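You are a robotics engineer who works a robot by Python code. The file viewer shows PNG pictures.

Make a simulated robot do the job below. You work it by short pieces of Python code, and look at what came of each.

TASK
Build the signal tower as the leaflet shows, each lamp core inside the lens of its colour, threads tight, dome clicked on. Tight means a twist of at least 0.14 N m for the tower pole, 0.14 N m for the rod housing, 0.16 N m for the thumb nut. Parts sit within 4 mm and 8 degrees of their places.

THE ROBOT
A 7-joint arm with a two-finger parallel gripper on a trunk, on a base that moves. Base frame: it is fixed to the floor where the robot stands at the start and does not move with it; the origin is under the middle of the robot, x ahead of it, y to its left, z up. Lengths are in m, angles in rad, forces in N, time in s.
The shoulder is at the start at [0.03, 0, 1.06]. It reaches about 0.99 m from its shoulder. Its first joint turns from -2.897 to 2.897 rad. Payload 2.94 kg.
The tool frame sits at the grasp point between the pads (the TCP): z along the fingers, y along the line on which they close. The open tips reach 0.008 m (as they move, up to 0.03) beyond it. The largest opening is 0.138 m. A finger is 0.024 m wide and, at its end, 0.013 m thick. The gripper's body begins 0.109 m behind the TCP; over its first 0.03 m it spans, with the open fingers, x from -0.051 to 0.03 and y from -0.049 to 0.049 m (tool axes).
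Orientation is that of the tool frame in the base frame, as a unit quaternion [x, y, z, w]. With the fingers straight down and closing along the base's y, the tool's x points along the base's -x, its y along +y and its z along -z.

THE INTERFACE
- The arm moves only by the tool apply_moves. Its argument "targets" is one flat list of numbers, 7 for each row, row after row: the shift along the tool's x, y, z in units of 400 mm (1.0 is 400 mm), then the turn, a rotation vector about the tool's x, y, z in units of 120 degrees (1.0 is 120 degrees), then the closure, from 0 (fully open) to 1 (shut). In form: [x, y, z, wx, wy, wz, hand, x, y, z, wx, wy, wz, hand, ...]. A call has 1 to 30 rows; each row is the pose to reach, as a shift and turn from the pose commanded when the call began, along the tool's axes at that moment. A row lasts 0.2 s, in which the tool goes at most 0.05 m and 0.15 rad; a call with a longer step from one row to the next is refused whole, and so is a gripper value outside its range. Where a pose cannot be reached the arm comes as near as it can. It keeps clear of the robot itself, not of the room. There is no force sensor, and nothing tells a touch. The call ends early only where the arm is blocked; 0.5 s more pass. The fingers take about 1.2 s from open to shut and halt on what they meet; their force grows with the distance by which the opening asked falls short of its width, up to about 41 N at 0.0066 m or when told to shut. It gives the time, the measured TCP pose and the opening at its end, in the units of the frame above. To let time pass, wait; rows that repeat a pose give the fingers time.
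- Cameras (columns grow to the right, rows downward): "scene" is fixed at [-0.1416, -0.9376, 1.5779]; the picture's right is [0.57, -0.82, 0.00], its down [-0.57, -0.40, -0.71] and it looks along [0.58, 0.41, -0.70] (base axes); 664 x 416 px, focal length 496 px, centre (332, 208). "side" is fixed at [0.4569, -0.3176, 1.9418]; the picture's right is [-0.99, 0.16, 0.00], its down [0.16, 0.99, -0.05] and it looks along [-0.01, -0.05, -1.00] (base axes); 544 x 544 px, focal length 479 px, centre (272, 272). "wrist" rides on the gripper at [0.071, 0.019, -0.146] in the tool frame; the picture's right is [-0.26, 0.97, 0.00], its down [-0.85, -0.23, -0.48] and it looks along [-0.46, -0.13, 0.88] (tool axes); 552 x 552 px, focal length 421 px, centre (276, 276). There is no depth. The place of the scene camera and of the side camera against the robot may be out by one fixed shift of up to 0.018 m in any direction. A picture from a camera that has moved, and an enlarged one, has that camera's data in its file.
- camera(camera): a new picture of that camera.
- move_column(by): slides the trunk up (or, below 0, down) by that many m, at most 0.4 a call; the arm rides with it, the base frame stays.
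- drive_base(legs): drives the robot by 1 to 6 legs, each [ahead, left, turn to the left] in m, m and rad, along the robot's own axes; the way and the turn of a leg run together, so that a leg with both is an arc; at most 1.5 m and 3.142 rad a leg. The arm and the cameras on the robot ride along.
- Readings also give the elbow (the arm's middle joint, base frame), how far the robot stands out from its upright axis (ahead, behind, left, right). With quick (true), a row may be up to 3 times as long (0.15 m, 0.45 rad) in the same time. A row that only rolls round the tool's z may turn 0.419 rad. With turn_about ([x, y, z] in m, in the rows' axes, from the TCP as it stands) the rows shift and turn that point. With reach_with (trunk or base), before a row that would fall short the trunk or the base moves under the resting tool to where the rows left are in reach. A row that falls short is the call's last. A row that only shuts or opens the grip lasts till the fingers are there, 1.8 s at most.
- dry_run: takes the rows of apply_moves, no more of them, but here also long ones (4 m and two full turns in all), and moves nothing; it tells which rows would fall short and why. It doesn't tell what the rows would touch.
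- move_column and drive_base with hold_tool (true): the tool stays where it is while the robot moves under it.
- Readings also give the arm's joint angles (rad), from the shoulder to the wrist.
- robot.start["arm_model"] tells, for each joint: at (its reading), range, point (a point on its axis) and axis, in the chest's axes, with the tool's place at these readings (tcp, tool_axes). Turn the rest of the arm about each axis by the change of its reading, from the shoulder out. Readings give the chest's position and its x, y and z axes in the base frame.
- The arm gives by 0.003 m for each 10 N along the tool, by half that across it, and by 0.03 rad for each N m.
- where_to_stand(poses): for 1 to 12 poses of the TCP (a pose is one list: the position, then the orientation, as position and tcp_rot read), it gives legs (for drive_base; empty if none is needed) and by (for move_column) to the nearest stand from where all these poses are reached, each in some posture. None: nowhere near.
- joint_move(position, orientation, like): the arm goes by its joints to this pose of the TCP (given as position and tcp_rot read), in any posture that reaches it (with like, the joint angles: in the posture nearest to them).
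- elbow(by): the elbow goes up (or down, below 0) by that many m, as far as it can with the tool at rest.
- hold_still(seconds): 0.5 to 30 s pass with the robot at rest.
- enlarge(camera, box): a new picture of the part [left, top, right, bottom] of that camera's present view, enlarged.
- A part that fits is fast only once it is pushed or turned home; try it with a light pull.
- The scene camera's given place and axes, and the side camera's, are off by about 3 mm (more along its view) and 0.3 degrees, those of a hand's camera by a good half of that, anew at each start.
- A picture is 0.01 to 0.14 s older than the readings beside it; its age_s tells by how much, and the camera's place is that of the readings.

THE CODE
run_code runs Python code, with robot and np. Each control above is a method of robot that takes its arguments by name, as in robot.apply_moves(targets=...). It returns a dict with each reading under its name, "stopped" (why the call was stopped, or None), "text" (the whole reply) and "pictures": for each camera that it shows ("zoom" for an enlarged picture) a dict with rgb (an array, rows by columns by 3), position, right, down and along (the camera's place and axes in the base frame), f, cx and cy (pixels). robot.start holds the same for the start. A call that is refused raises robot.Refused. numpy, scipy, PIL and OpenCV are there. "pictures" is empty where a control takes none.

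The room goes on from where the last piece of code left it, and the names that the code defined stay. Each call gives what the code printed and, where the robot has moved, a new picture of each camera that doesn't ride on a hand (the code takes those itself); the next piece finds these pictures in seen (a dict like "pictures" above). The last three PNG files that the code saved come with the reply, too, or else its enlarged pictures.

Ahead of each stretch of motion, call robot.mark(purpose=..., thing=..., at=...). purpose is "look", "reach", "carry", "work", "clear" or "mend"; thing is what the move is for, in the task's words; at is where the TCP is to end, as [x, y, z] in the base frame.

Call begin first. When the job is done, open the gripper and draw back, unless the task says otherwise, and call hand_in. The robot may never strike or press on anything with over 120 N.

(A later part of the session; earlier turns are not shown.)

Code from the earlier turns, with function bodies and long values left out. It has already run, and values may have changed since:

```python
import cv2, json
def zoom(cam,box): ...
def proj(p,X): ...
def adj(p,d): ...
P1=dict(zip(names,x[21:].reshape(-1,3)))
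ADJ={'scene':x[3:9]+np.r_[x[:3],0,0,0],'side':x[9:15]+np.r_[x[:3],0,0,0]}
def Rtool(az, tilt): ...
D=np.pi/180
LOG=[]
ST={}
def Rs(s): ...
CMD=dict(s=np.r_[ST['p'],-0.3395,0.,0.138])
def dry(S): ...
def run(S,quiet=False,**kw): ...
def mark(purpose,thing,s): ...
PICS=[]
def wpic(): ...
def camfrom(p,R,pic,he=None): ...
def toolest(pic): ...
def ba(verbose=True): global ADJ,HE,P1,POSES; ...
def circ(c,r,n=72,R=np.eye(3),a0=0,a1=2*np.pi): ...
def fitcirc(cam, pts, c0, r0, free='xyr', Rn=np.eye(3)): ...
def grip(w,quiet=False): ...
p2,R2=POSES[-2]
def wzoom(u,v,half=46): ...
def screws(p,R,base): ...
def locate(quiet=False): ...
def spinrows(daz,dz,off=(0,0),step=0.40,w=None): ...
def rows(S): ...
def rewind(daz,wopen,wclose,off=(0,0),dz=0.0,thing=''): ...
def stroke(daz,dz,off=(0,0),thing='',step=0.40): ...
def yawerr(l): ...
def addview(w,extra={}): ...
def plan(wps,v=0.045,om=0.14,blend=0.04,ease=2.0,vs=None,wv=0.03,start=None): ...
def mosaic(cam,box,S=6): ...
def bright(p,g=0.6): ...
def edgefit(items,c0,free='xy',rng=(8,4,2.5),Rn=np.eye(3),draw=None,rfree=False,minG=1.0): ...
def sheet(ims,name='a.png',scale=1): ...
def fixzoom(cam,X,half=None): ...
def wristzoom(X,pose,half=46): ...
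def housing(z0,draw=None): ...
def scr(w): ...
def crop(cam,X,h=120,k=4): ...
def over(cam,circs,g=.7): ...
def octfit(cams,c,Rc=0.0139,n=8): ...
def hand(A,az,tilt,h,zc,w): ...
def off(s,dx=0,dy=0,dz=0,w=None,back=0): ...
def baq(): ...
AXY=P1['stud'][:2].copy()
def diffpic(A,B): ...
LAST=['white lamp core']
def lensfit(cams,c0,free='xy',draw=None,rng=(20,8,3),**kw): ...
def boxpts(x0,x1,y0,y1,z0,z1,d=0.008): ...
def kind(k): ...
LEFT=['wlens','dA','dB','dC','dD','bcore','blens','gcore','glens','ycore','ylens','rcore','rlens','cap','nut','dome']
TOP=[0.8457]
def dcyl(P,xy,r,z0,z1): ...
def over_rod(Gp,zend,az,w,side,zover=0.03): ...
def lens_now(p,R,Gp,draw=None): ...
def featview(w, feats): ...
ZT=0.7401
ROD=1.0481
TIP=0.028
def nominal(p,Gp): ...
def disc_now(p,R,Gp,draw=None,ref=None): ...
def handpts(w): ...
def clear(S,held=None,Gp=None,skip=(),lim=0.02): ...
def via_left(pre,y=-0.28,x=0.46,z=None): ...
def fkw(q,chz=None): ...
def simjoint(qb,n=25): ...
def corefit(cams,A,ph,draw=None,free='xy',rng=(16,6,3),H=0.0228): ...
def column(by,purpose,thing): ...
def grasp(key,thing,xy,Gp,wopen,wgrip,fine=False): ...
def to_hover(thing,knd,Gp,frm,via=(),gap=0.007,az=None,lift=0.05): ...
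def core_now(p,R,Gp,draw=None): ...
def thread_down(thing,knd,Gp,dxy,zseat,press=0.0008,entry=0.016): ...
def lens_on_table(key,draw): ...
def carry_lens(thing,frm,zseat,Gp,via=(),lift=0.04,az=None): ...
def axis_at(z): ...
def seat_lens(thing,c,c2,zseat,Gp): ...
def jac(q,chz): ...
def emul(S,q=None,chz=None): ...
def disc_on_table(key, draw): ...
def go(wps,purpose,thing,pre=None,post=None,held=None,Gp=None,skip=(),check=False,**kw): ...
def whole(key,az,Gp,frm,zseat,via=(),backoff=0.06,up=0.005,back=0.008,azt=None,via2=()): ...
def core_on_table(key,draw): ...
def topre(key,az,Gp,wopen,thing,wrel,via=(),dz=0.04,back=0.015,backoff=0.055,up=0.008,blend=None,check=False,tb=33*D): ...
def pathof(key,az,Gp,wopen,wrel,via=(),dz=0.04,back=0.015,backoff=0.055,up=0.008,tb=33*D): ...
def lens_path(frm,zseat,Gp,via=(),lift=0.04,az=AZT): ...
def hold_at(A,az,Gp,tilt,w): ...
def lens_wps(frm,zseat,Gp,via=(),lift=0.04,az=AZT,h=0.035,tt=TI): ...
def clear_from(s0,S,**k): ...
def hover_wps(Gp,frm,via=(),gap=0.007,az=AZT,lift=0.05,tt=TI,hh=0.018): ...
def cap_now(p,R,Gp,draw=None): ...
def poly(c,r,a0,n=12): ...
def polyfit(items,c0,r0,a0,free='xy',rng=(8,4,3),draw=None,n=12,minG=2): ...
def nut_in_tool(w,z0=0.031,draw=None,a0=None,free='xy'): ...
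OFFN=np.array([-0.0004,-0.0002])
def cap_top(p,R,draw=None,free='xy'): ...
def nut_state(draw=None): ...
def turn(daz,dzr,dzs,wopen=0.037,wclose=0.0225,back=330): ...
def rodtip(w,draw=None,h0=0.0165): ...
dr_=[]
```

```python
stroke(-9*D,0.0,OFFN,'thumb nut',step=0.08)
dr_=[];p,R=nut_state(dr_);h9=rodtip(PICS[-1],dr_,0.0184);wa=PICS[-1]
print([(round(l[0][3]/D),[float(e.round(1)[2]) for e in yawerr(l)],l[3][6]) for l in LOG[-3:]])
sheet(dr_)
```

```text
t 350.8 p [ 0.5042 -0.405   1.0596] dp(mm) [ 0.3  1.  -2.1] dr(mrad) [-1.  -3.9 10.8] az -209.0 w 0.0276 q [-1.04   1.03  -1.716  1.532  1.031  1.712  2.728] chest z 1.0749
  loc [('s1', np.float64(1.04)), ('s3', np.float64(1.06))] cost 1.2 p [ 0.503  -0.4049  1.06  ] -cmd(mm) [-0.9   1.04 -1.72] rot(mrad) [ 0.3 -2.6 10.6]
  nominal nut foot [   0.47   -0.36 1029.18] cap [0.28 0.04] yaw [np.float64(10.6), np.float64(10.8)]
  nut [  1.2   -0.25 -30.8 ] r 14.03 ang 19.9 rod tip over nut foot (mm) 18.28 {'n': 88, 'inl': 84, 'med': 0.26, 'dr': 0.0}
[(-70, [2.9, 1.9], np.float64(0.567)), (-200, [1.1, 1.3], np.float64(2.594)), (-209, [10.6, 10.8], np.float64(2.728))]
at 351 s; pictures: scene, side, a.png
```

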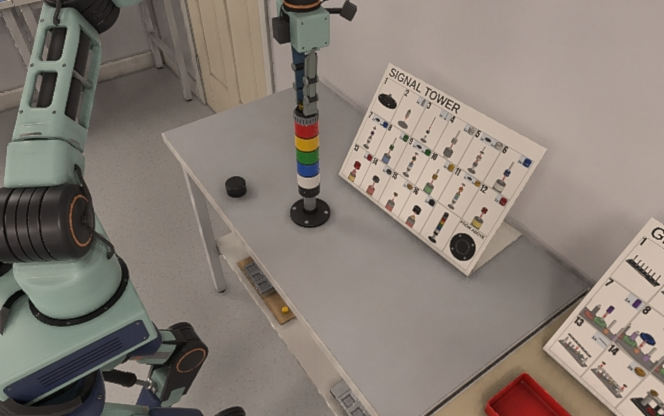

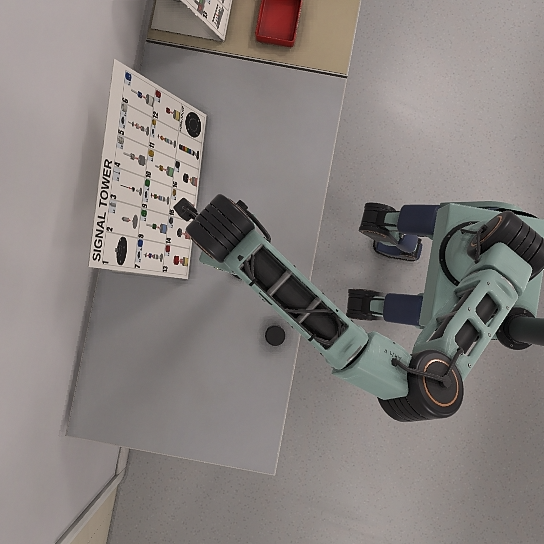

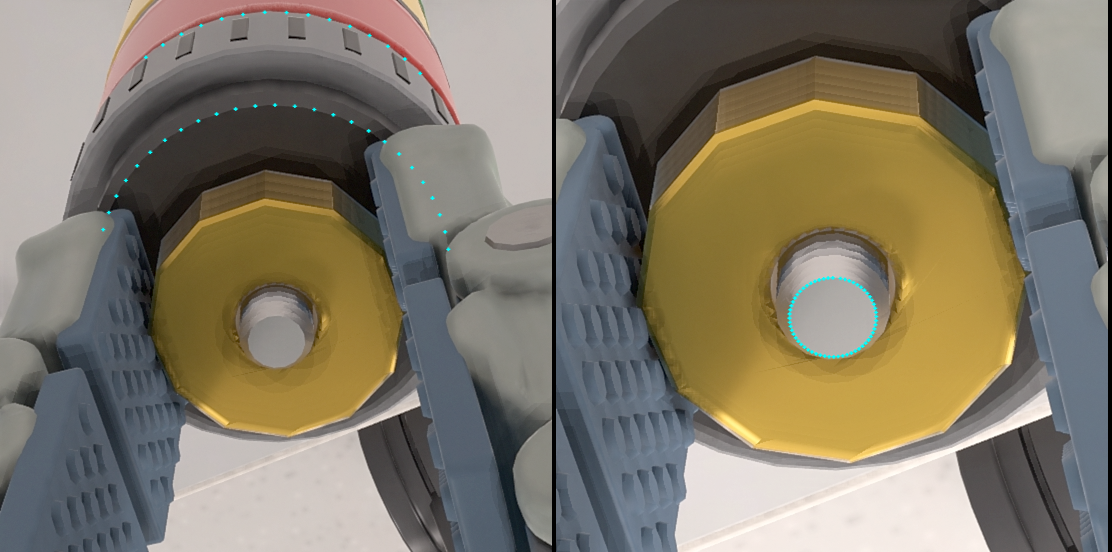

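```python
s0=off(CMD['s'],w=0.040);mark("clear",'thumb nut',s0);run([s0])
ya,yb=yawerr(LOG[-2]),yawerr(LOG[-1]);print('spring-back mrad',(ya[0]-yb[0]).round(1),(ya[1]-yb[1]).round(1),'j7',LOG[-2][3][6],LOG[-1][3][6])
w=wpic();w['pose']=toolest(w);dr_=[];h10=rodtip(w,dr_,0.0184)
DXY=P1['dome'][:2].copy();TOP[0]=1.0306
a=off(s0,dz=0.035);pre=np.array([*DXY,0.825,-140*D,0,0.068]);v1=np.array([0.483,-0.315,1.075,-186*D,0,0.06])
kw=dict(vs=[0.03,0.045,0.04],blend=[0.015,0.08]);S=plan([a,v1,pre],**kw);Q=np.array([e[0] for e in emul(S)])
print(len(S),np.abs(np.diff(Q,axis=0)).max(0).round(2),Q[-1].round(2),clear_from(S[1],S[2:],lim=0.05),dry(S)[:100])
sheet(dr_+[fixzoom('scene',np.r_[AXY,1.045])['rgb']])
```

```text
t 351.6 p [ 0.5041 -0.4051  1.0618] dp(mm) [0.2 0.9 0.1] dr(mrad) [-2.9 -3.4 -3.2] az -209.0 w 0.0399 q [-1.038  1.03  -1.717  1.531  1.031  1.716  2.738] chest z 1.0749
spring-back mrad [-2.  -1.7 11.7] [ 1.9 -0.5 14.1] j7 2.728 2.738
  nut [  0.67  -0.14 -30.8 ] r 13.93 ang 20.8 rod tip over nut foot (mm) 18.21 {'n': 86, 'inl': 84, 'med': 0.49, 'dr': 0.0}
13 [0.1  0.03 0.07 0.07 0.05 0.07 0.11] [-1.5   1.17 -1.33  1.94  1.26  1.22  1.77] {'hand-rod': (10, 1), 'hand-tower': (13, 2), 'hand-dome': (26, 10)} every row is in reach
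at 352 s; pictures: scene, side, a.png
```

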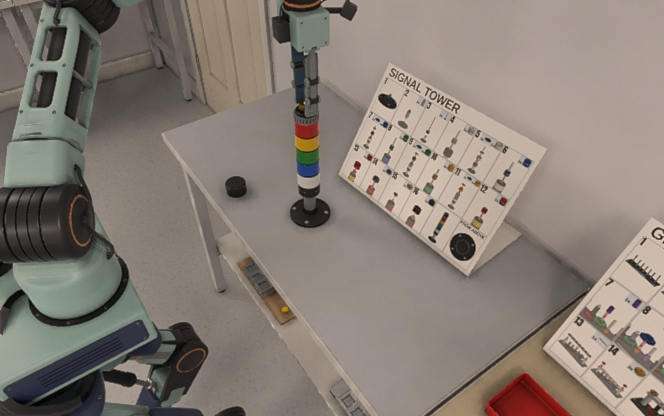

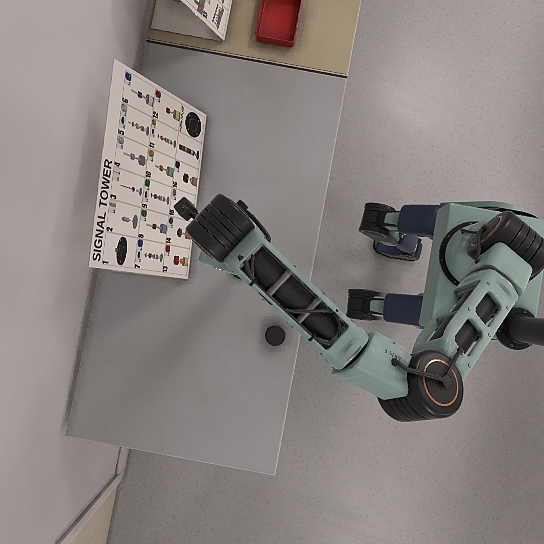

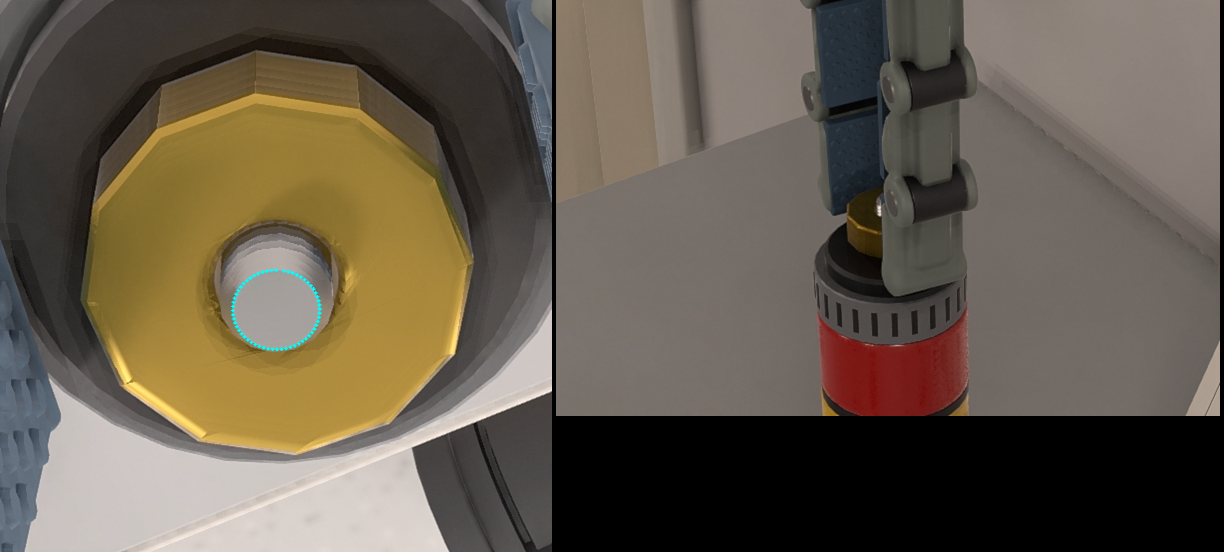

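```python
a=off(CMD['s'],dz=0.042);v1=np.array([0.483,-0.315,1.085,-186*D,0,0.06]);pre=np.array([*(DXY+[0.001,-0.001]),0.822,-140*D,0,0.068])
kw=dict(vs=[0.03,0.045,0.04],blend=[0.015,0.08]);S=plan([a,v1,pre],**kw);print(clear_from(S[1],S[2:],lim=0.05))
go([a,v1,pre],"reach",'dome',**kw);LAST[0]='dome'
p,R=locate();w=PICS[-1];d0=np.r_[DXY,ZT]
zw=wristzoom(d0+[0,0,.02],(p,R),90)
sheet([w['rgb'],over(zw,[(d0,.025),(d0+[0,0,.028],.025),(d0+[0,0,.031],.022)]),fixzoom('scene',np.r_[AXY,1.03])['rgb']],scale=1.05)
```

```text
{'hand-rod': (17, 2), 'hand-tower': (19, 3), 'hand-dome': (23, 11)}
  reach dome 14 rows; clearances {'hand-rod': (15, 0), 'hand-tower': (4, 0)} forearm 142 q end [-1.49  1.17 -1.32  1.94  1.27  1.22  1.77]
t 354.8 p [ 0.4583 -0.209   0.8197] dp(mm) [-0.5  2.5 -2.3] dr(mrad) [0.5 4.4 2.3] az -140.0 w 0.068 q [-1.491  1.18  -1.323  1.927  1.265  1.222  1.772] chest z 1.0745
  loc [] cost 0.0 p [ 0.4579 -0.2102  0.8202] -cmd(mm) [-0.94  1.23 -1.77] rot(mrad) [-0.   5.3  1.7]
at 355 s; pictures: scene, side, a.png
```

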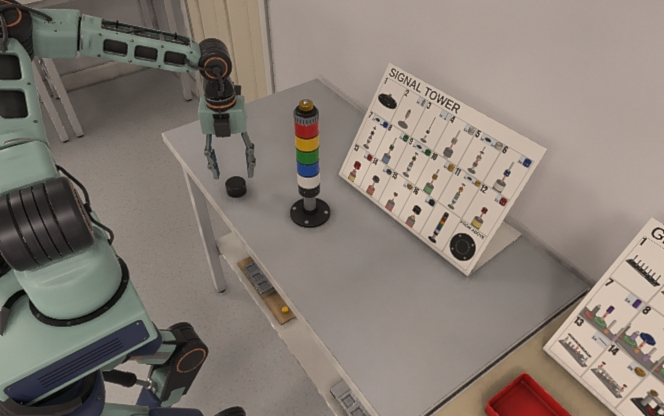

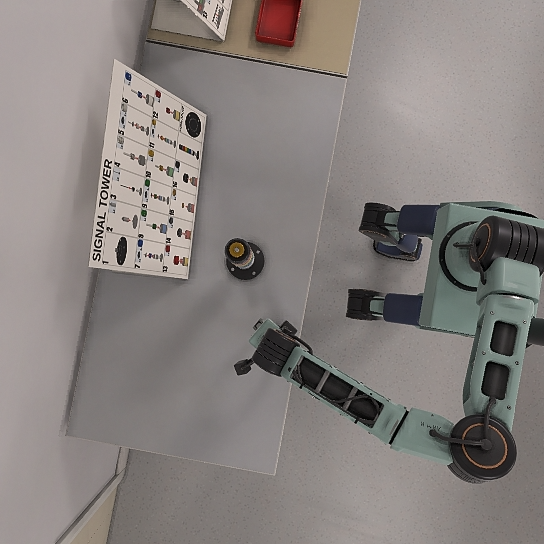

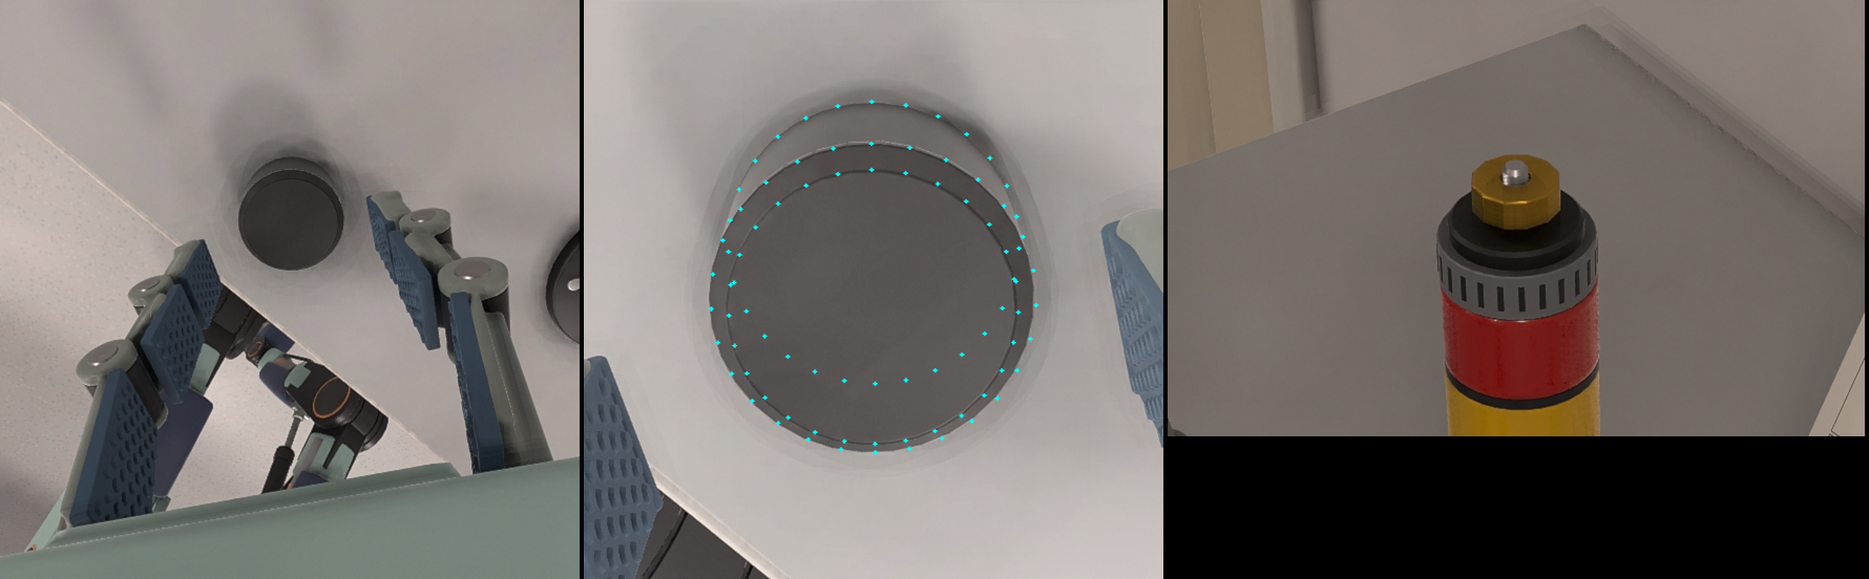

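```python
DOME=[(0.028,0.025,0,356,0),(0.0002,0.0249,-45,45,0)]
cd,i=edgefit([(zw,DOME)],d0,'xy',rng=(8,4,3),minG=3);print(cd,i)
DZ=0.036;GM=dict(tilt=0.0,h=0.0,zc=DZ-TIP)
bias=p-CMD['p'];g=np.array([*(cd[:2]-bias[:2]),ZT+DZ-bias[2],-140*D,0,0.062])
go([g],"reach",'dome',v=0.02,post=[off(g,w=0.0435)],skip=['dome']);LEFT.remove('dome')
w=wpic();w['pose']=toolest(w);p,R=w['pose'];DZm=p[2]-ZT
def dome_in_tool(w,z0,draw=None,free='xy'):
    R0=Rtool(0,0);p0=np.zeros(3);c=camfrom(p0,R0,w,HE);zn=camfrom(p0,R0,wzoom(*proj(c,[0,0,-z0+.02]),95),HE)
    arcs=[(0.028,0.025,-55,55,0),(0.028,0.025,125,235,0),(0.0002,0.0249,-45,45,0)]
    c,i=edgefit([(zn,arcs)],[0,0,-z0],'xy',rng=(14,6,3),minG=3)
    c,i=edgefit([(zn,arcs)],c,free,rng=(4,3),minG=3,draw=draw);print('  dome in hand (mm)',(c*1e3).round(2),i);return c
dr_=[];dh=dome_in_tool(w,DZm,dr_);dh3=dome_in_tool(w,DZm,None,'xyz');print(DZm,ST['w'])
assert 0.047<ST['w']<0.052 and np.abs(dh[:2]).max()<0.003
OFFD=np.array([-dh[0],dh[1]])
hv=np.array([*(AXY+[0.0011,-0.0012]),1.0306+0.005+DZm+0.001,-140*D,0,CMD['s'][5]]);hv[:3]-=Rs(hv)@np.r_[OFFD,0]
top=hv.copy();top[2]=ROD+0.018+DZm
wps=[off(CMD['s'],dz=0.05),off(top,dx=-0.02,dy=0.085,dz=0.003),top,hv];kw=dict(vs=[0.03,0.045,0.03,0.014],blend=[0.04,0.05,0.012])
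TOP[0]=1.0445;S=plan(wps,**kw);print(clear(S,'dome',GM,lim=0.05));TOP[0]=1.0306
go(wps,"carry",'dome',held='dome',Gp=GM,**kw)
p,R=locate();w=PICS[-1];dh2=dome_in_tool(w,DZm,dr_)
zw=wristzoom(np.r_[AXY,1.03],(p,R),90)
sheet([dr_[0],bright(zw,.7)['rgb'],bright(fixzoom('scene',np.r_[AXY,1.035]),.7)['rgb']],scale=1.05)
```

```text
[ 0.4577 -0.2101  0.7401] {'n': 110, 'inl': 105, 'med': 0.49, 'dr': 0.0}
  reach dome 6 rows; clearances {'hand-table': (9, 4)} forearm 139 q end [-1.46  1.24 -1.25  1.94  1.35  1.16  1.74]
t 356.8 p [ 0.4593 -0.2095  0.777 ] dp(mm) [ 0.6  1.9 -0.9] dr(mrad) [ 3.1  3.2 -0.2] az -140.0 w 0.0495 q [-1.463  1.241 -1.244  1.929  1.353  1.168  1.74 ] chest z 1.0752
  dome in hand (mm) [  0.29  -0.31 -37.02] {'n': 75, 'inl': 68, 'med': 0.25, 'dr': 0.0}
  dome in hand (mm) [  0.24  -0.31 -36.88] {'n': 75, 'inl': 69, 'med': 0.24, 'dr': 0.0}
0.03702304903870124 0.0495
{'hand-rod': (21, 14), 'hand-tower': (0, 15), 'hand-table': (11, 0), 'part-rod': (20, 12), 'part-tower': (20, 12)}
  carry dome 16 rows; clearances {'hand-tower': (14, 15), 'hand-table': (11, 0), 'part-rod': (20, 12)} forearm 139 q end [-1.04  0.87 -1.57  1.5   0.87  1.61  1.63]
t 360.4 p [ 0.5037 -0.4024  1.0716] dp(mm) [-0.2  3.1 -2. ] dr(mrad) [1.9 0.7 2.3] az -140.0 w 0.0495 q [-1.045  0.867 -1.564  1.504  0.869  1.611  1.635] chest z 1.0761
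  loc [('s1', np.float64(1.05)), ('s2', np.float64(1.02)), ('s3', np.float64(1.04))] cost 0.1 p [ 0.5034 -0.4034  1.0713] -cmd(mm) [-0.46  2.06 -2.32] rot(mrad) [1.3 1.5 1.4]
  dome in hand (mm) [  0.28  -0.27 -37.02] {'n': 75, 'inl': 67, 'med': 0.29, 'dr': 0.0}
at 360 s; pictures: scene, side, a.png
```

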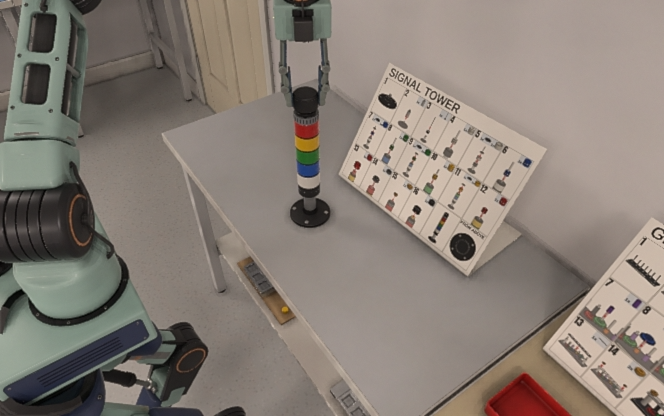

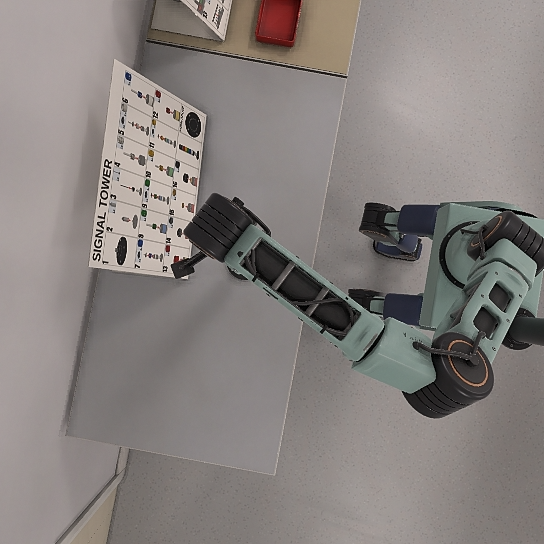

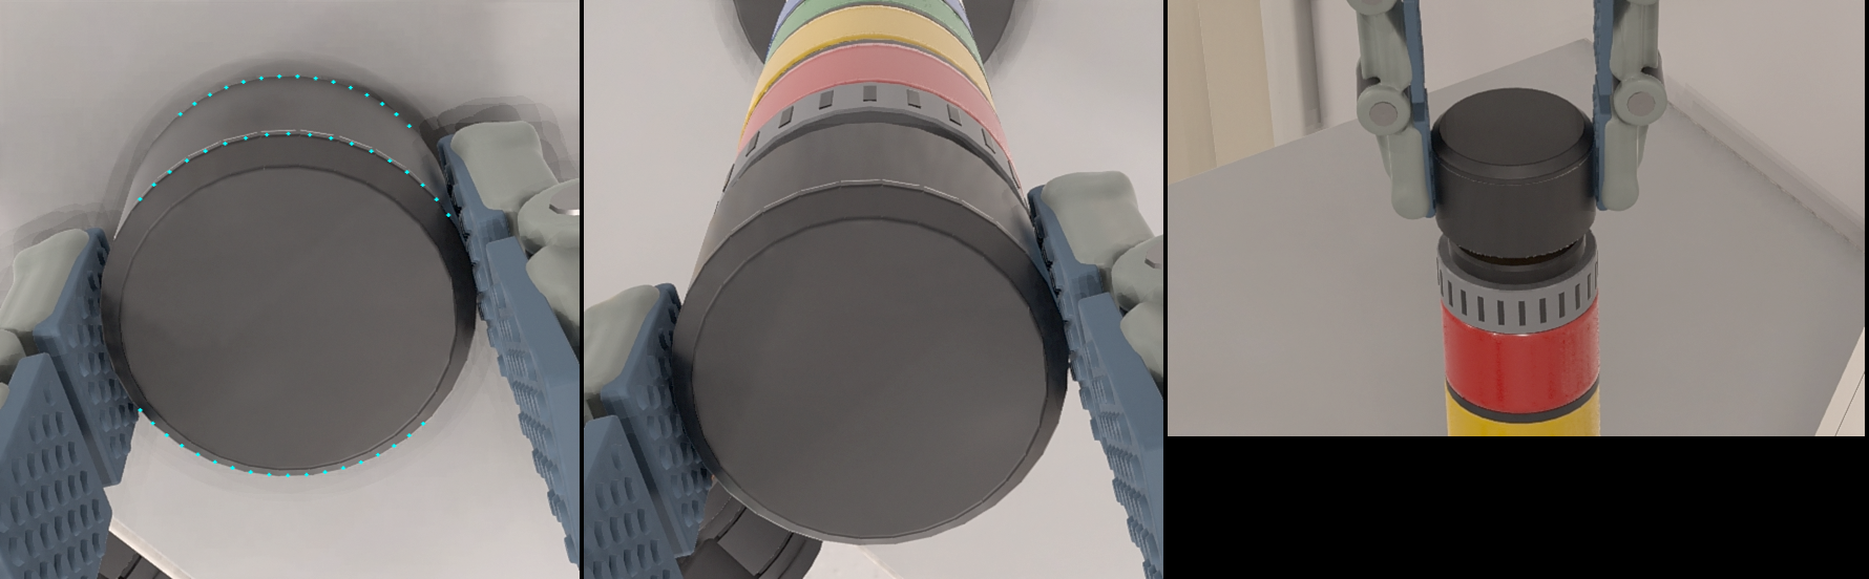

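```python
def dome_state(draw=None):
    p,R=locate();w=PICS[-1];d=dome_in_tool(w,DZm,None,'xyz');F=p+R@np.r_[-d[0],d[1],-d[2]]
    zw=wristzoom(np.r_[AXY,1.03],(p,R),90)
    cc,i=edgefit([(zw,[(0.0032,0.0247,-45,45,0)])],np.r_[AXY,1.0056],'xy',rng=(8,4,3),minG=3,draw=draw)
    print('  dome foot',((F-np.r_[AXY,0])*1e3).round(2),'cap',((cc[:2]-AXY)*1e3).round(2),i,'w',ST['w']);return F,cc,p
dr_=[];F,cc,p=dome_state(dr_);pfree=p-CMD['p']
d=F[:2]-(AXY+cc[:2])/2;print('offset',d*1e3);assert np.abs(d).max()<0.003
s1=off(CMD['s'],dx=-d[0],dy=-d[1],dz=-0.002);s2=s1.copy();s2[2]=CMD['s'][2]-(F[2]-1.0243)-0.008
go([s1,s2],"work",'dome',held='dome',Gp=GM,vs=[0.003,0.003],blend=0.001,ease=1.0)
F2,cc2,p2=dome_state(dr_);print('give (mm)',((p2-CMD['p']-pfree)*1e3).round(1))
sheet(dr_+[bright(fixzoom('scene',np.r_[AXY,1.035]),.7)['rgb']],scale=1.05)
```

```text
loc [('s1', np.float64(1.05)), ('s2', np.float64(1.02)), ('s3', np.float64(1.04))] cost 0.1 p [ 0.5034 -0.4034  1.0713] -cmd(mm) [-0.46  2.05 -2.32] rot(mrad) [1.3 1.5 1.4]
  dome in hand (mm) [  0.16  -0.27 -36.67] {'n': 74, 'inl': 71, 'med': 0.29, 'dr': 0.0}
  dome foot [   0.72    0.95 1034.64] cap [0.84 0.45] {'n': 21, 'inl': 21, 'med': 0.18, 'dr': 0.0} w 0.0495
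offset [0.2959 0.7242]
  work dome 8 rows; clearances {'hand-tower': (-1, 6)} forearm 223 q end [-1.05  0.88 -1.55  1.54  0.88  1.57  1.62]
Traceback (most recent call last):
  File "code143", line 9, in <module>
    go([s1,s2],"work",'dome',held='dome',Gp=GM,vs=[0.003,0.003],blend=0.001,ease=1.0)
    ~~^^^^^^^^^^^^^^^^^^^^^^^^^^^^^^^^^^^^^^^^^^^^^^^^^^^^^^^^^^^^^^^^^^^^^^^^^^^^^^^
  File "code73", line 10, in go
    if fa<0.02 or any(d<(0 if k in('hand-table','hand-tower') else 5) for k,(d,i) in cl.items()):raise RuntimeError('clearance')
                                                                                                 ^^^^^^^^^^^^^^^^^^^^^^^^^^^^^^^
RuntimeError: clearance
at 360 s; pictures: scene, side, 1111_zoom.png, 1112_zoom.png, 1113_zoom.png
```

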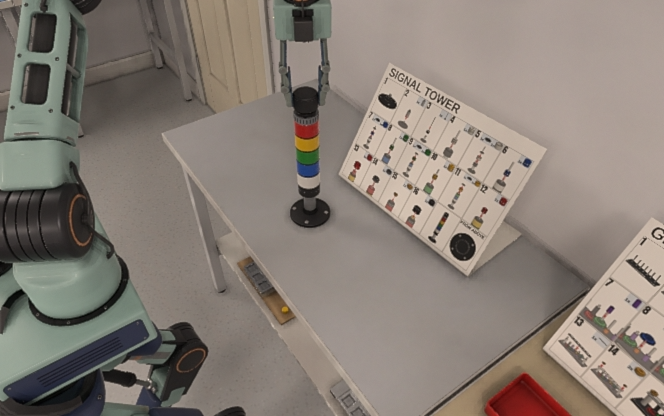

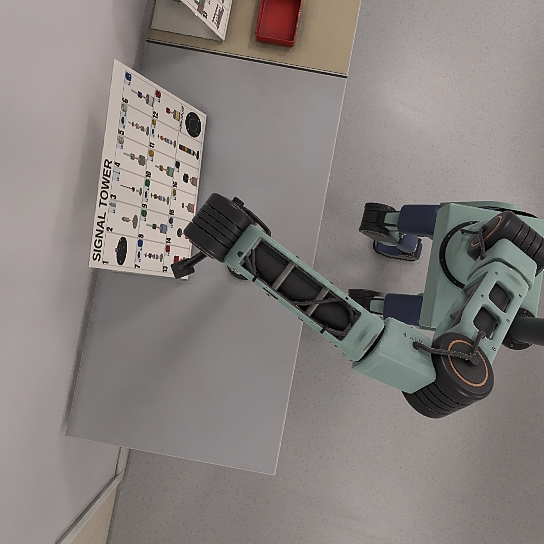

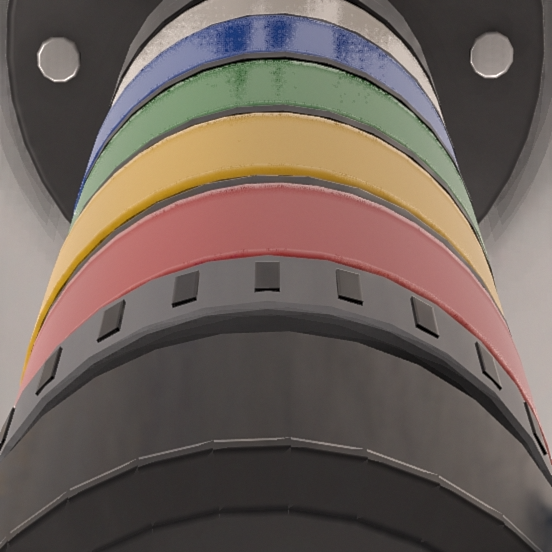

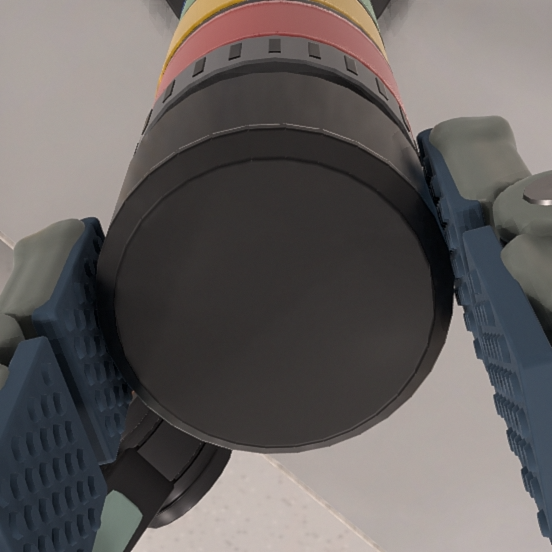

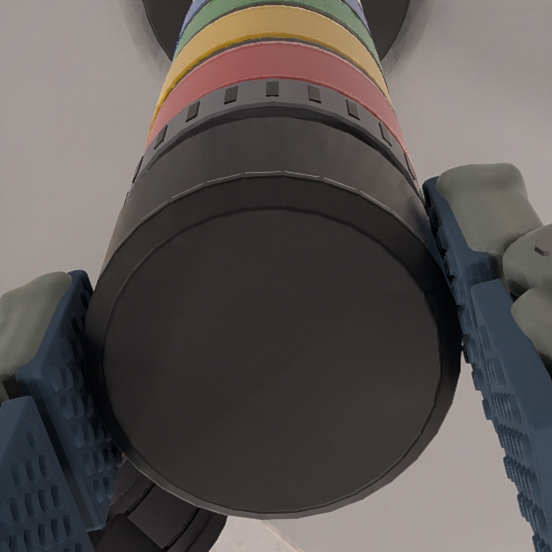

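```python
S=plan([s1,s2],vs=[0.003,0.003],blend=0.001,ease=1.0);t=dry(S);assert 'every row' in t,t
mark("work",'dome',off(S[-1],dz=0.006));run(S)
dr_=[];F2,cc2,p2=dome_state(dr_);print('give (mm)',((p2-CMD['p']-pfree)*1e3).round(1))
z=fixzoom('scene',np.r_[AXY,1.03]);ZP=z
sheet(dr_+[bright(crop(z,np.r_[AXY,1.03],140,2),.6)['rgb']],scale=1.3)
```

```text
t 362.2 p [ 0.5022 -0.4035  1.061 ] dp(mm) [-1.4  2.7  5.7] dr(mrad) [ 4.4 -0.5  2.3] az -140.0 w 0.0495 q [-1.045  0.874 -1.55   1.529  0.876  1.585  1.625] chest z 1.0755
  loc [('s1', np.float64(1.05)), ('s2', np.float64(1.02)), ('s3', np.float64(1.04))] cost 0.4 p [ 0.5022 -0.4045  1.0605] -cmd(mm) [-1.39  1.69  5.23] rot(mrad) [3.3 0.2 1.4]
  dome in hand (mm) [ -0.07  -0.29 -36.3 ] {'n': 75, 'inl': 56, 'med': 0.54, 'dr': 0.0}
  dome foot [  -0.3     0.1  1024.21] cap [ 0.38 -0.04] {'n': 21, 'inl': 19, 'med': 0.2, 'dr': 0.0} w 0.0495
give (mm) [-0.9 -0.4  7.5]
at 362 s; pictures: scene, side, a.png
```

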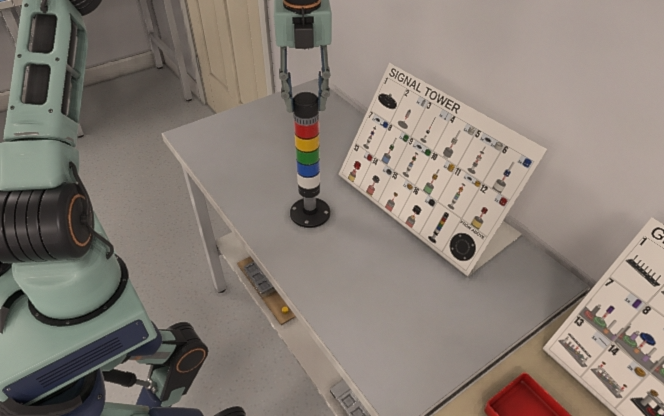

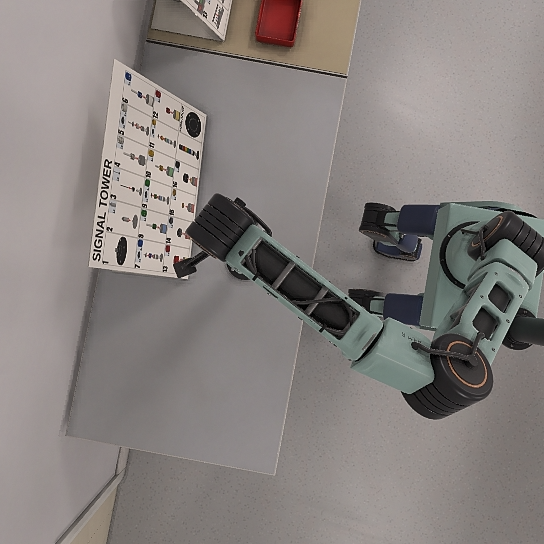

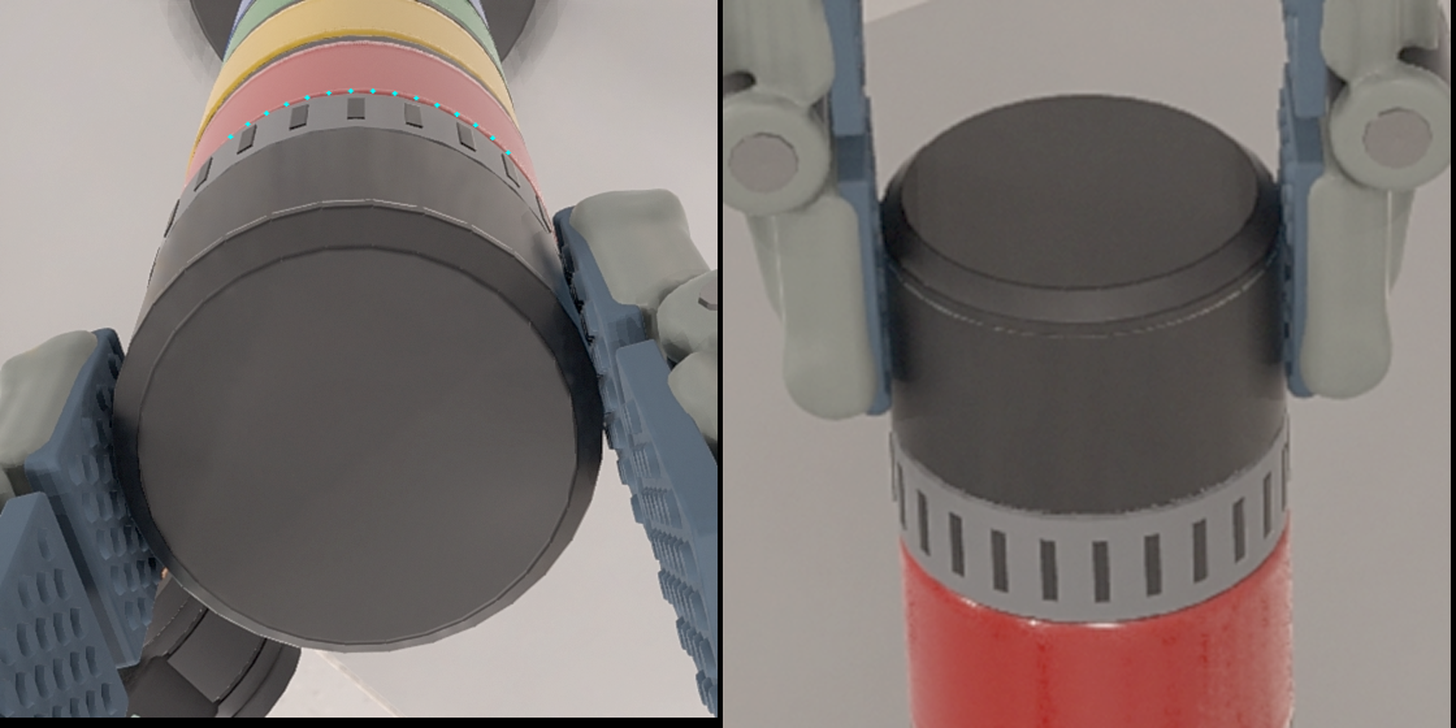

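```python
s3=off(CMD['s'],dx=0.0003,dz=0.0075+0.002);S=plan([s3],v=0.004,ease=1.0)
mark("work",'dome',s3);run(S)
dr_=[];F3,cc3,p3=dome_state(dr_);print('give (mm)',((p3-CMD['p']-pfree)*1e3).round(1))
z=fixzoom('scene',np.r_[AXY,1.03])
sheet([bright(crop(ZP,np.r_[AXY,1.03],140,2),.6)['rgb'],bright(crop(z,np.r_[AXY,1.03],140,2),.6)['rgb']]+dr_,scale=1.1)
```

```text
t 363.2 p [ 0.5041 -0.4036  1.0603] dp(mm) [ 0.2  2.6 -4.5] dr(mrad) [0.5 4.4 2.3] az -140.0 w 0.0495 q [-1.047  0.873 -1.55   1.527  0.871  1.588  1.628] chest z 1.0756
  loc [('s1', np.float64(1.06)), ('s2', np.float64(1.01)), ('s3', np.float64(1.04))] cost 1.1 p [ 0.5032 -0.404   1.0609] -cmd(mm) [-0.73  2.13 -3.9 ] rot(mrad) [2.1 4.1 1. ]
  dome in hand (mm) [ -0.07  -0.29 -36.3 ] {'n': 75, 'inl': 58, 'med': 0.48, 'dr': 0.0}
  dome foot [   0.52    0.5  1024.59] cap [1.09 0.32] {'n': 21, 'inl': 21, 'med': 0.2, 'dr': 0.0} w 0.0495
give (mm) [-0.3  0.1 -1.6]
at 363 s; pictures: scene, side, a.png
```

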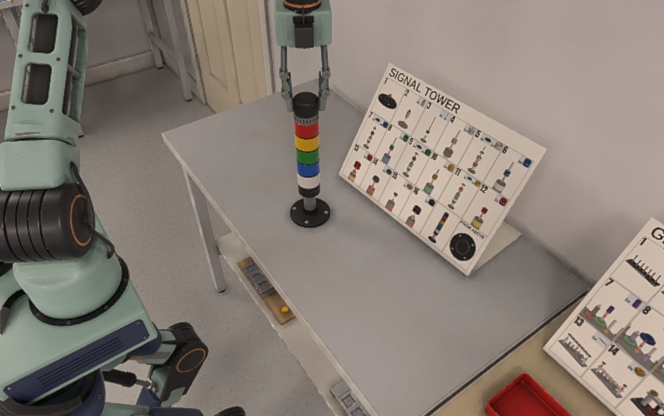

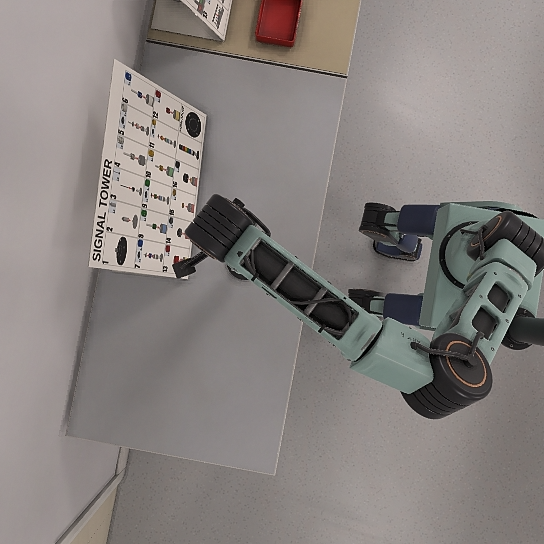

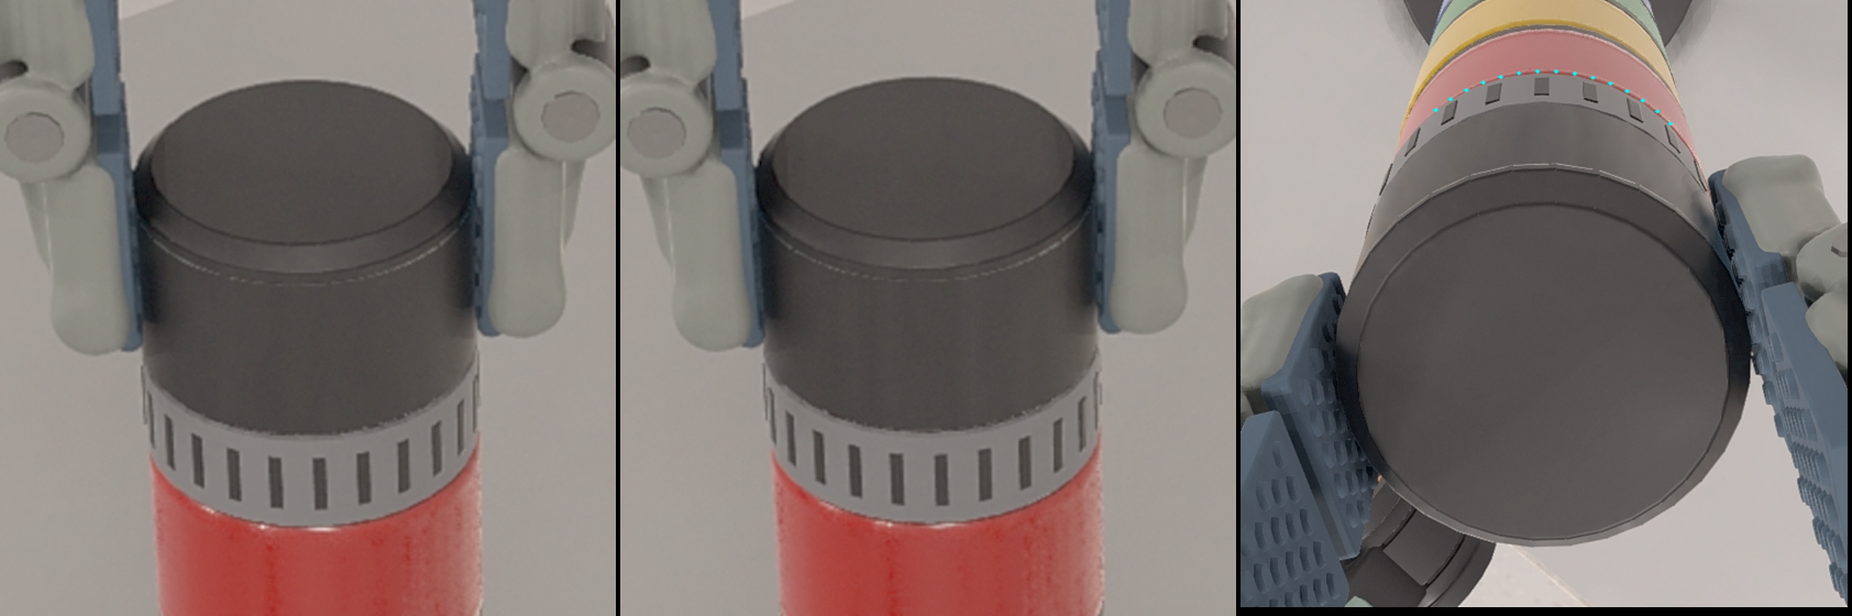

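```python
s0=off(CMD['s'],w=0.068);mark("clear",'dome',s0);run([s0]);p4,R4=locate()
print('spring-back (mm)',((p4-p3)*1e3).round(2),((LOG[-1][1]-LOG[-2][1])*1e3).round(2))
z=fixzoom('scene',np.r_[AXY,1.03]);sheet([bright(crop(z,np.r_[AXY,1.03],140,2),.6)['rgb'],PICS[-1]['rgb']],scale=1.1)
a=off(s0,dz=0.05);b=np.array([0.42,-0.27,1.13,-125*D,0,0.09])
S=plan([a,b],vs=[0.03,0.04],blend=0.025);TOP[0]=1.0556;print(len(S),clear_from(S[1],S[2:],lim=0.06),dry(S)[:80],emul(S)[-1][0].round(2))
```

```text
t 364.0 p [ 0.5038 -0.4044  1.0635] dp(mm) [-0.1  1.8 -1.3] dr(mrad) [-3.8 -1.4 -0.2] az -140.0 w 0.0677 q [-1.052  0.871 -1.557  1.525  0.867  1.585  1.632] chest z 1.0759
  loc [('s1', np.float64(1.05)), ('s2', np.float64(1.02)), ('s3', np.float64(1.04))] cost 0.2 p [ 0.503  -0.4047  1.0638] -cmd(mm) [-0.86  1.46 -0.98] rot(mrad) [-4.  -1.6 -0.1]
spring-back (mm) [-0.13 -0.67  2.92] [-0.3 -0.8  3.2]
8 {'hand-rod': (36, 0), 'hand-tower': (17, 0)} every row is in reach [-1.61  0.76 -1.83  1.69  0.73  1.67  1.61]
at 364 s; pictures: scene, side, a.png
```

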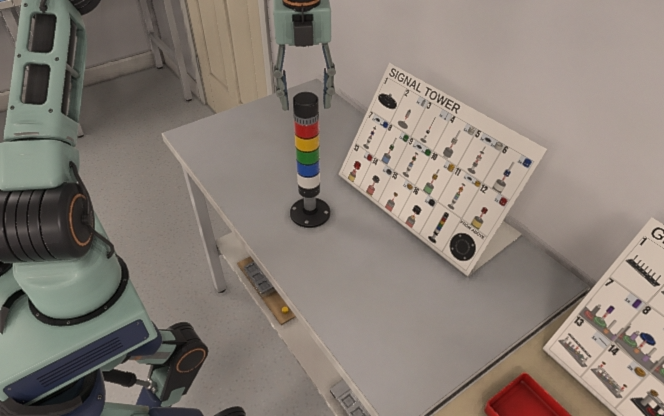

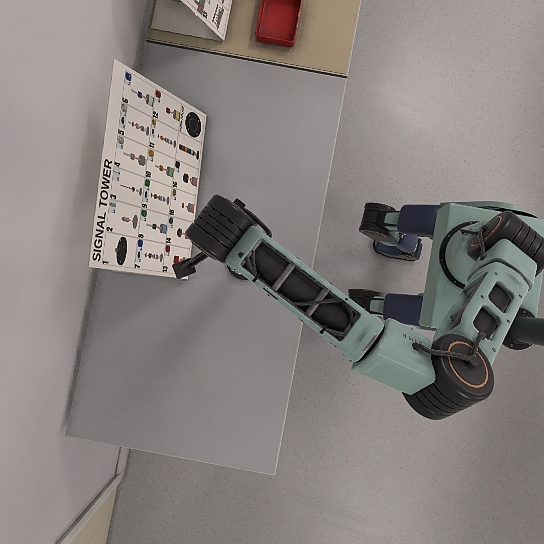

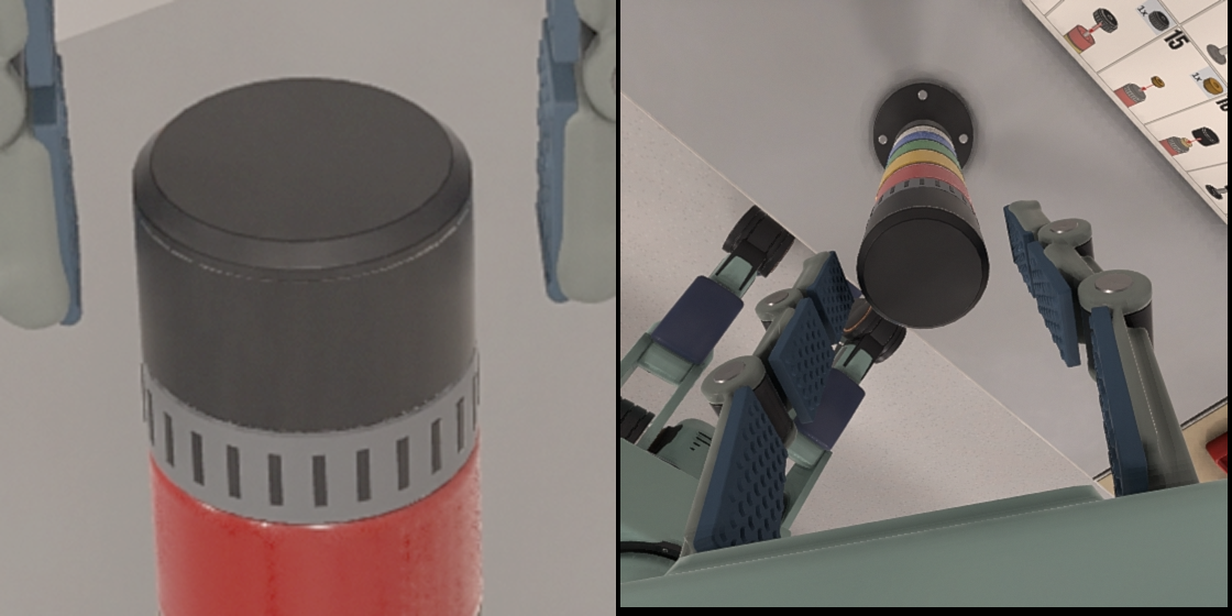

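```python
go([a,b],"clear",'dome',vs=[0.03,0.04],blend=0.025)
t=adj(zoom('scene',[250,82,370,238]),ADJ['scene'])
l=zoom('scene',[410,195,490,275])
o=fixzoom('side',np.r_[AXY,1.0])
sheet([bright(t,.75)['rgb'],l['rgb'],o['rgb']],scale=1.2)
```

```text
clear dome 8 rows; clearances {'hand-tower': (7, 0)} forearm 239 q end [-1.61  0.76 -1.83  1.69  0.73  1.67  1.61]
t 366.6 p [ 0.4186 -0.2672  1.1288] dp(mm) [-1.4  2.8 -1.2] dr(mrad) [-4.5 -0.1  3.2] az -125.0 w 0.0895 q [-1.606  0.778 -1.847  1.688  0.744  1.676  1.599] chest z 1.0752
at 367 s; pictures: scene, side
```

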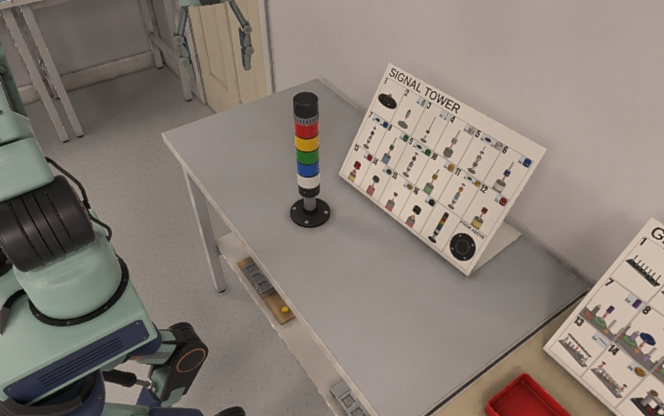

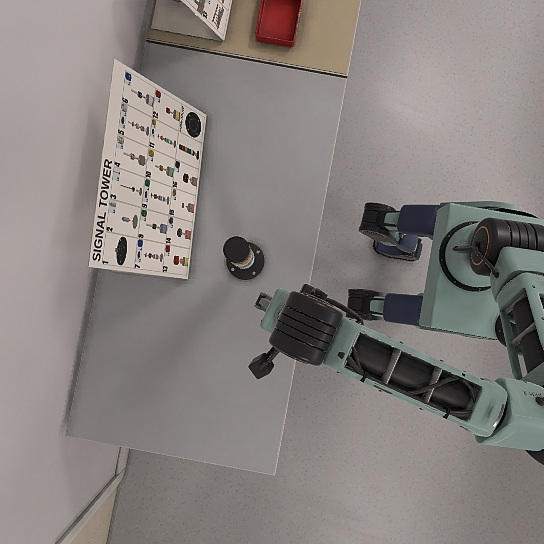

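```python
a1=fixzoom('scene',np.r_[AXY,1.0]);a2=fixzoom('scene',np.r_[AXY,0.88]);a3=fixzoom('scene',np.r_[AXY,0.77])
col=np.vstack([bright(crop(x,np.r_[AXY,zc],200,1),.7)['rgb'][:400,:400] for x,zc in((a1,1.0),)])
import PIL.Image as I
im=np.hstack([bright(x,.7)['rgb'][:,182:482] for x in (a1,a2,a3)]+[cv2.resize(l['rgb'],(416,416))])
I.fromarray(cv2.resize(im,None,fx=1.4,fy=1.4,interpolation=cv2.INTER_CUBIC)).save('final.png')
```

```text
at 367 s; pictures: final.png
```

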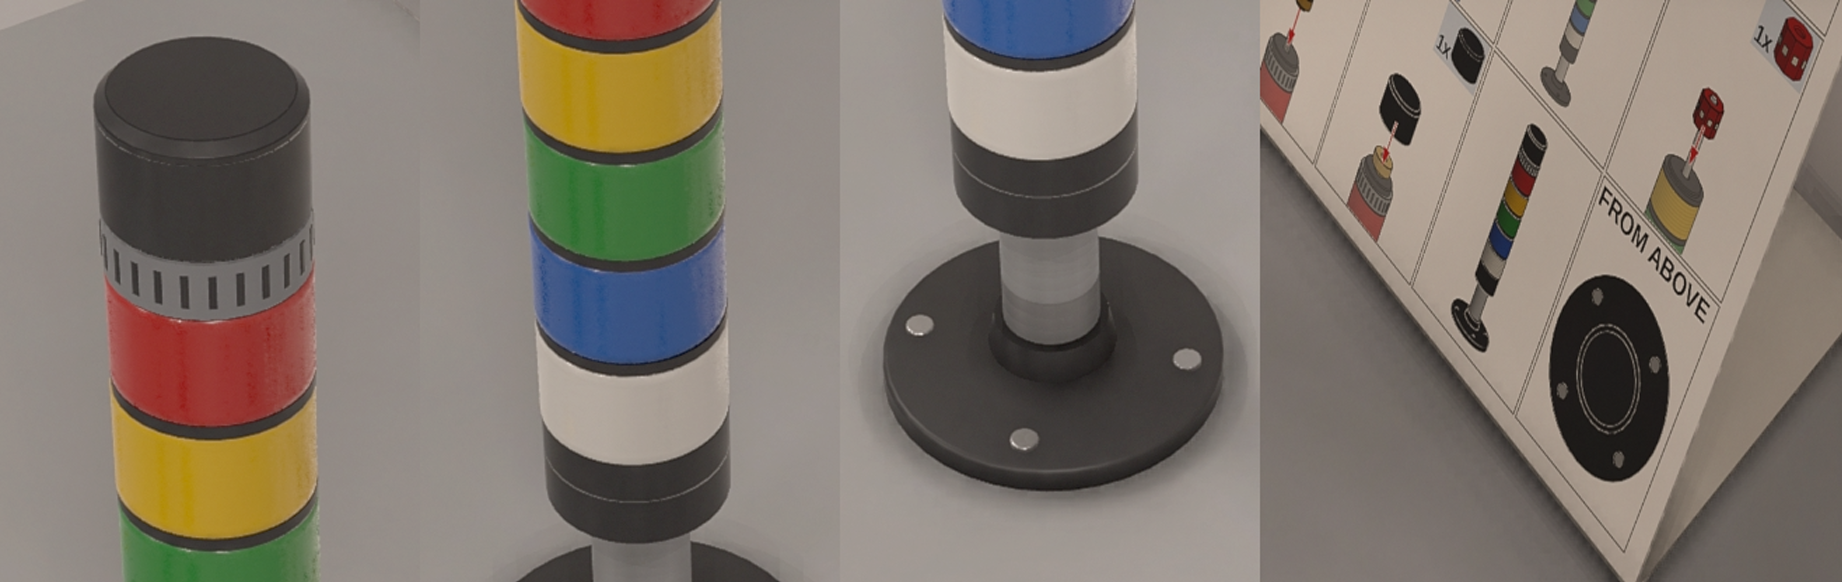

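Request:
hand_in()

```text
Handed in.
```

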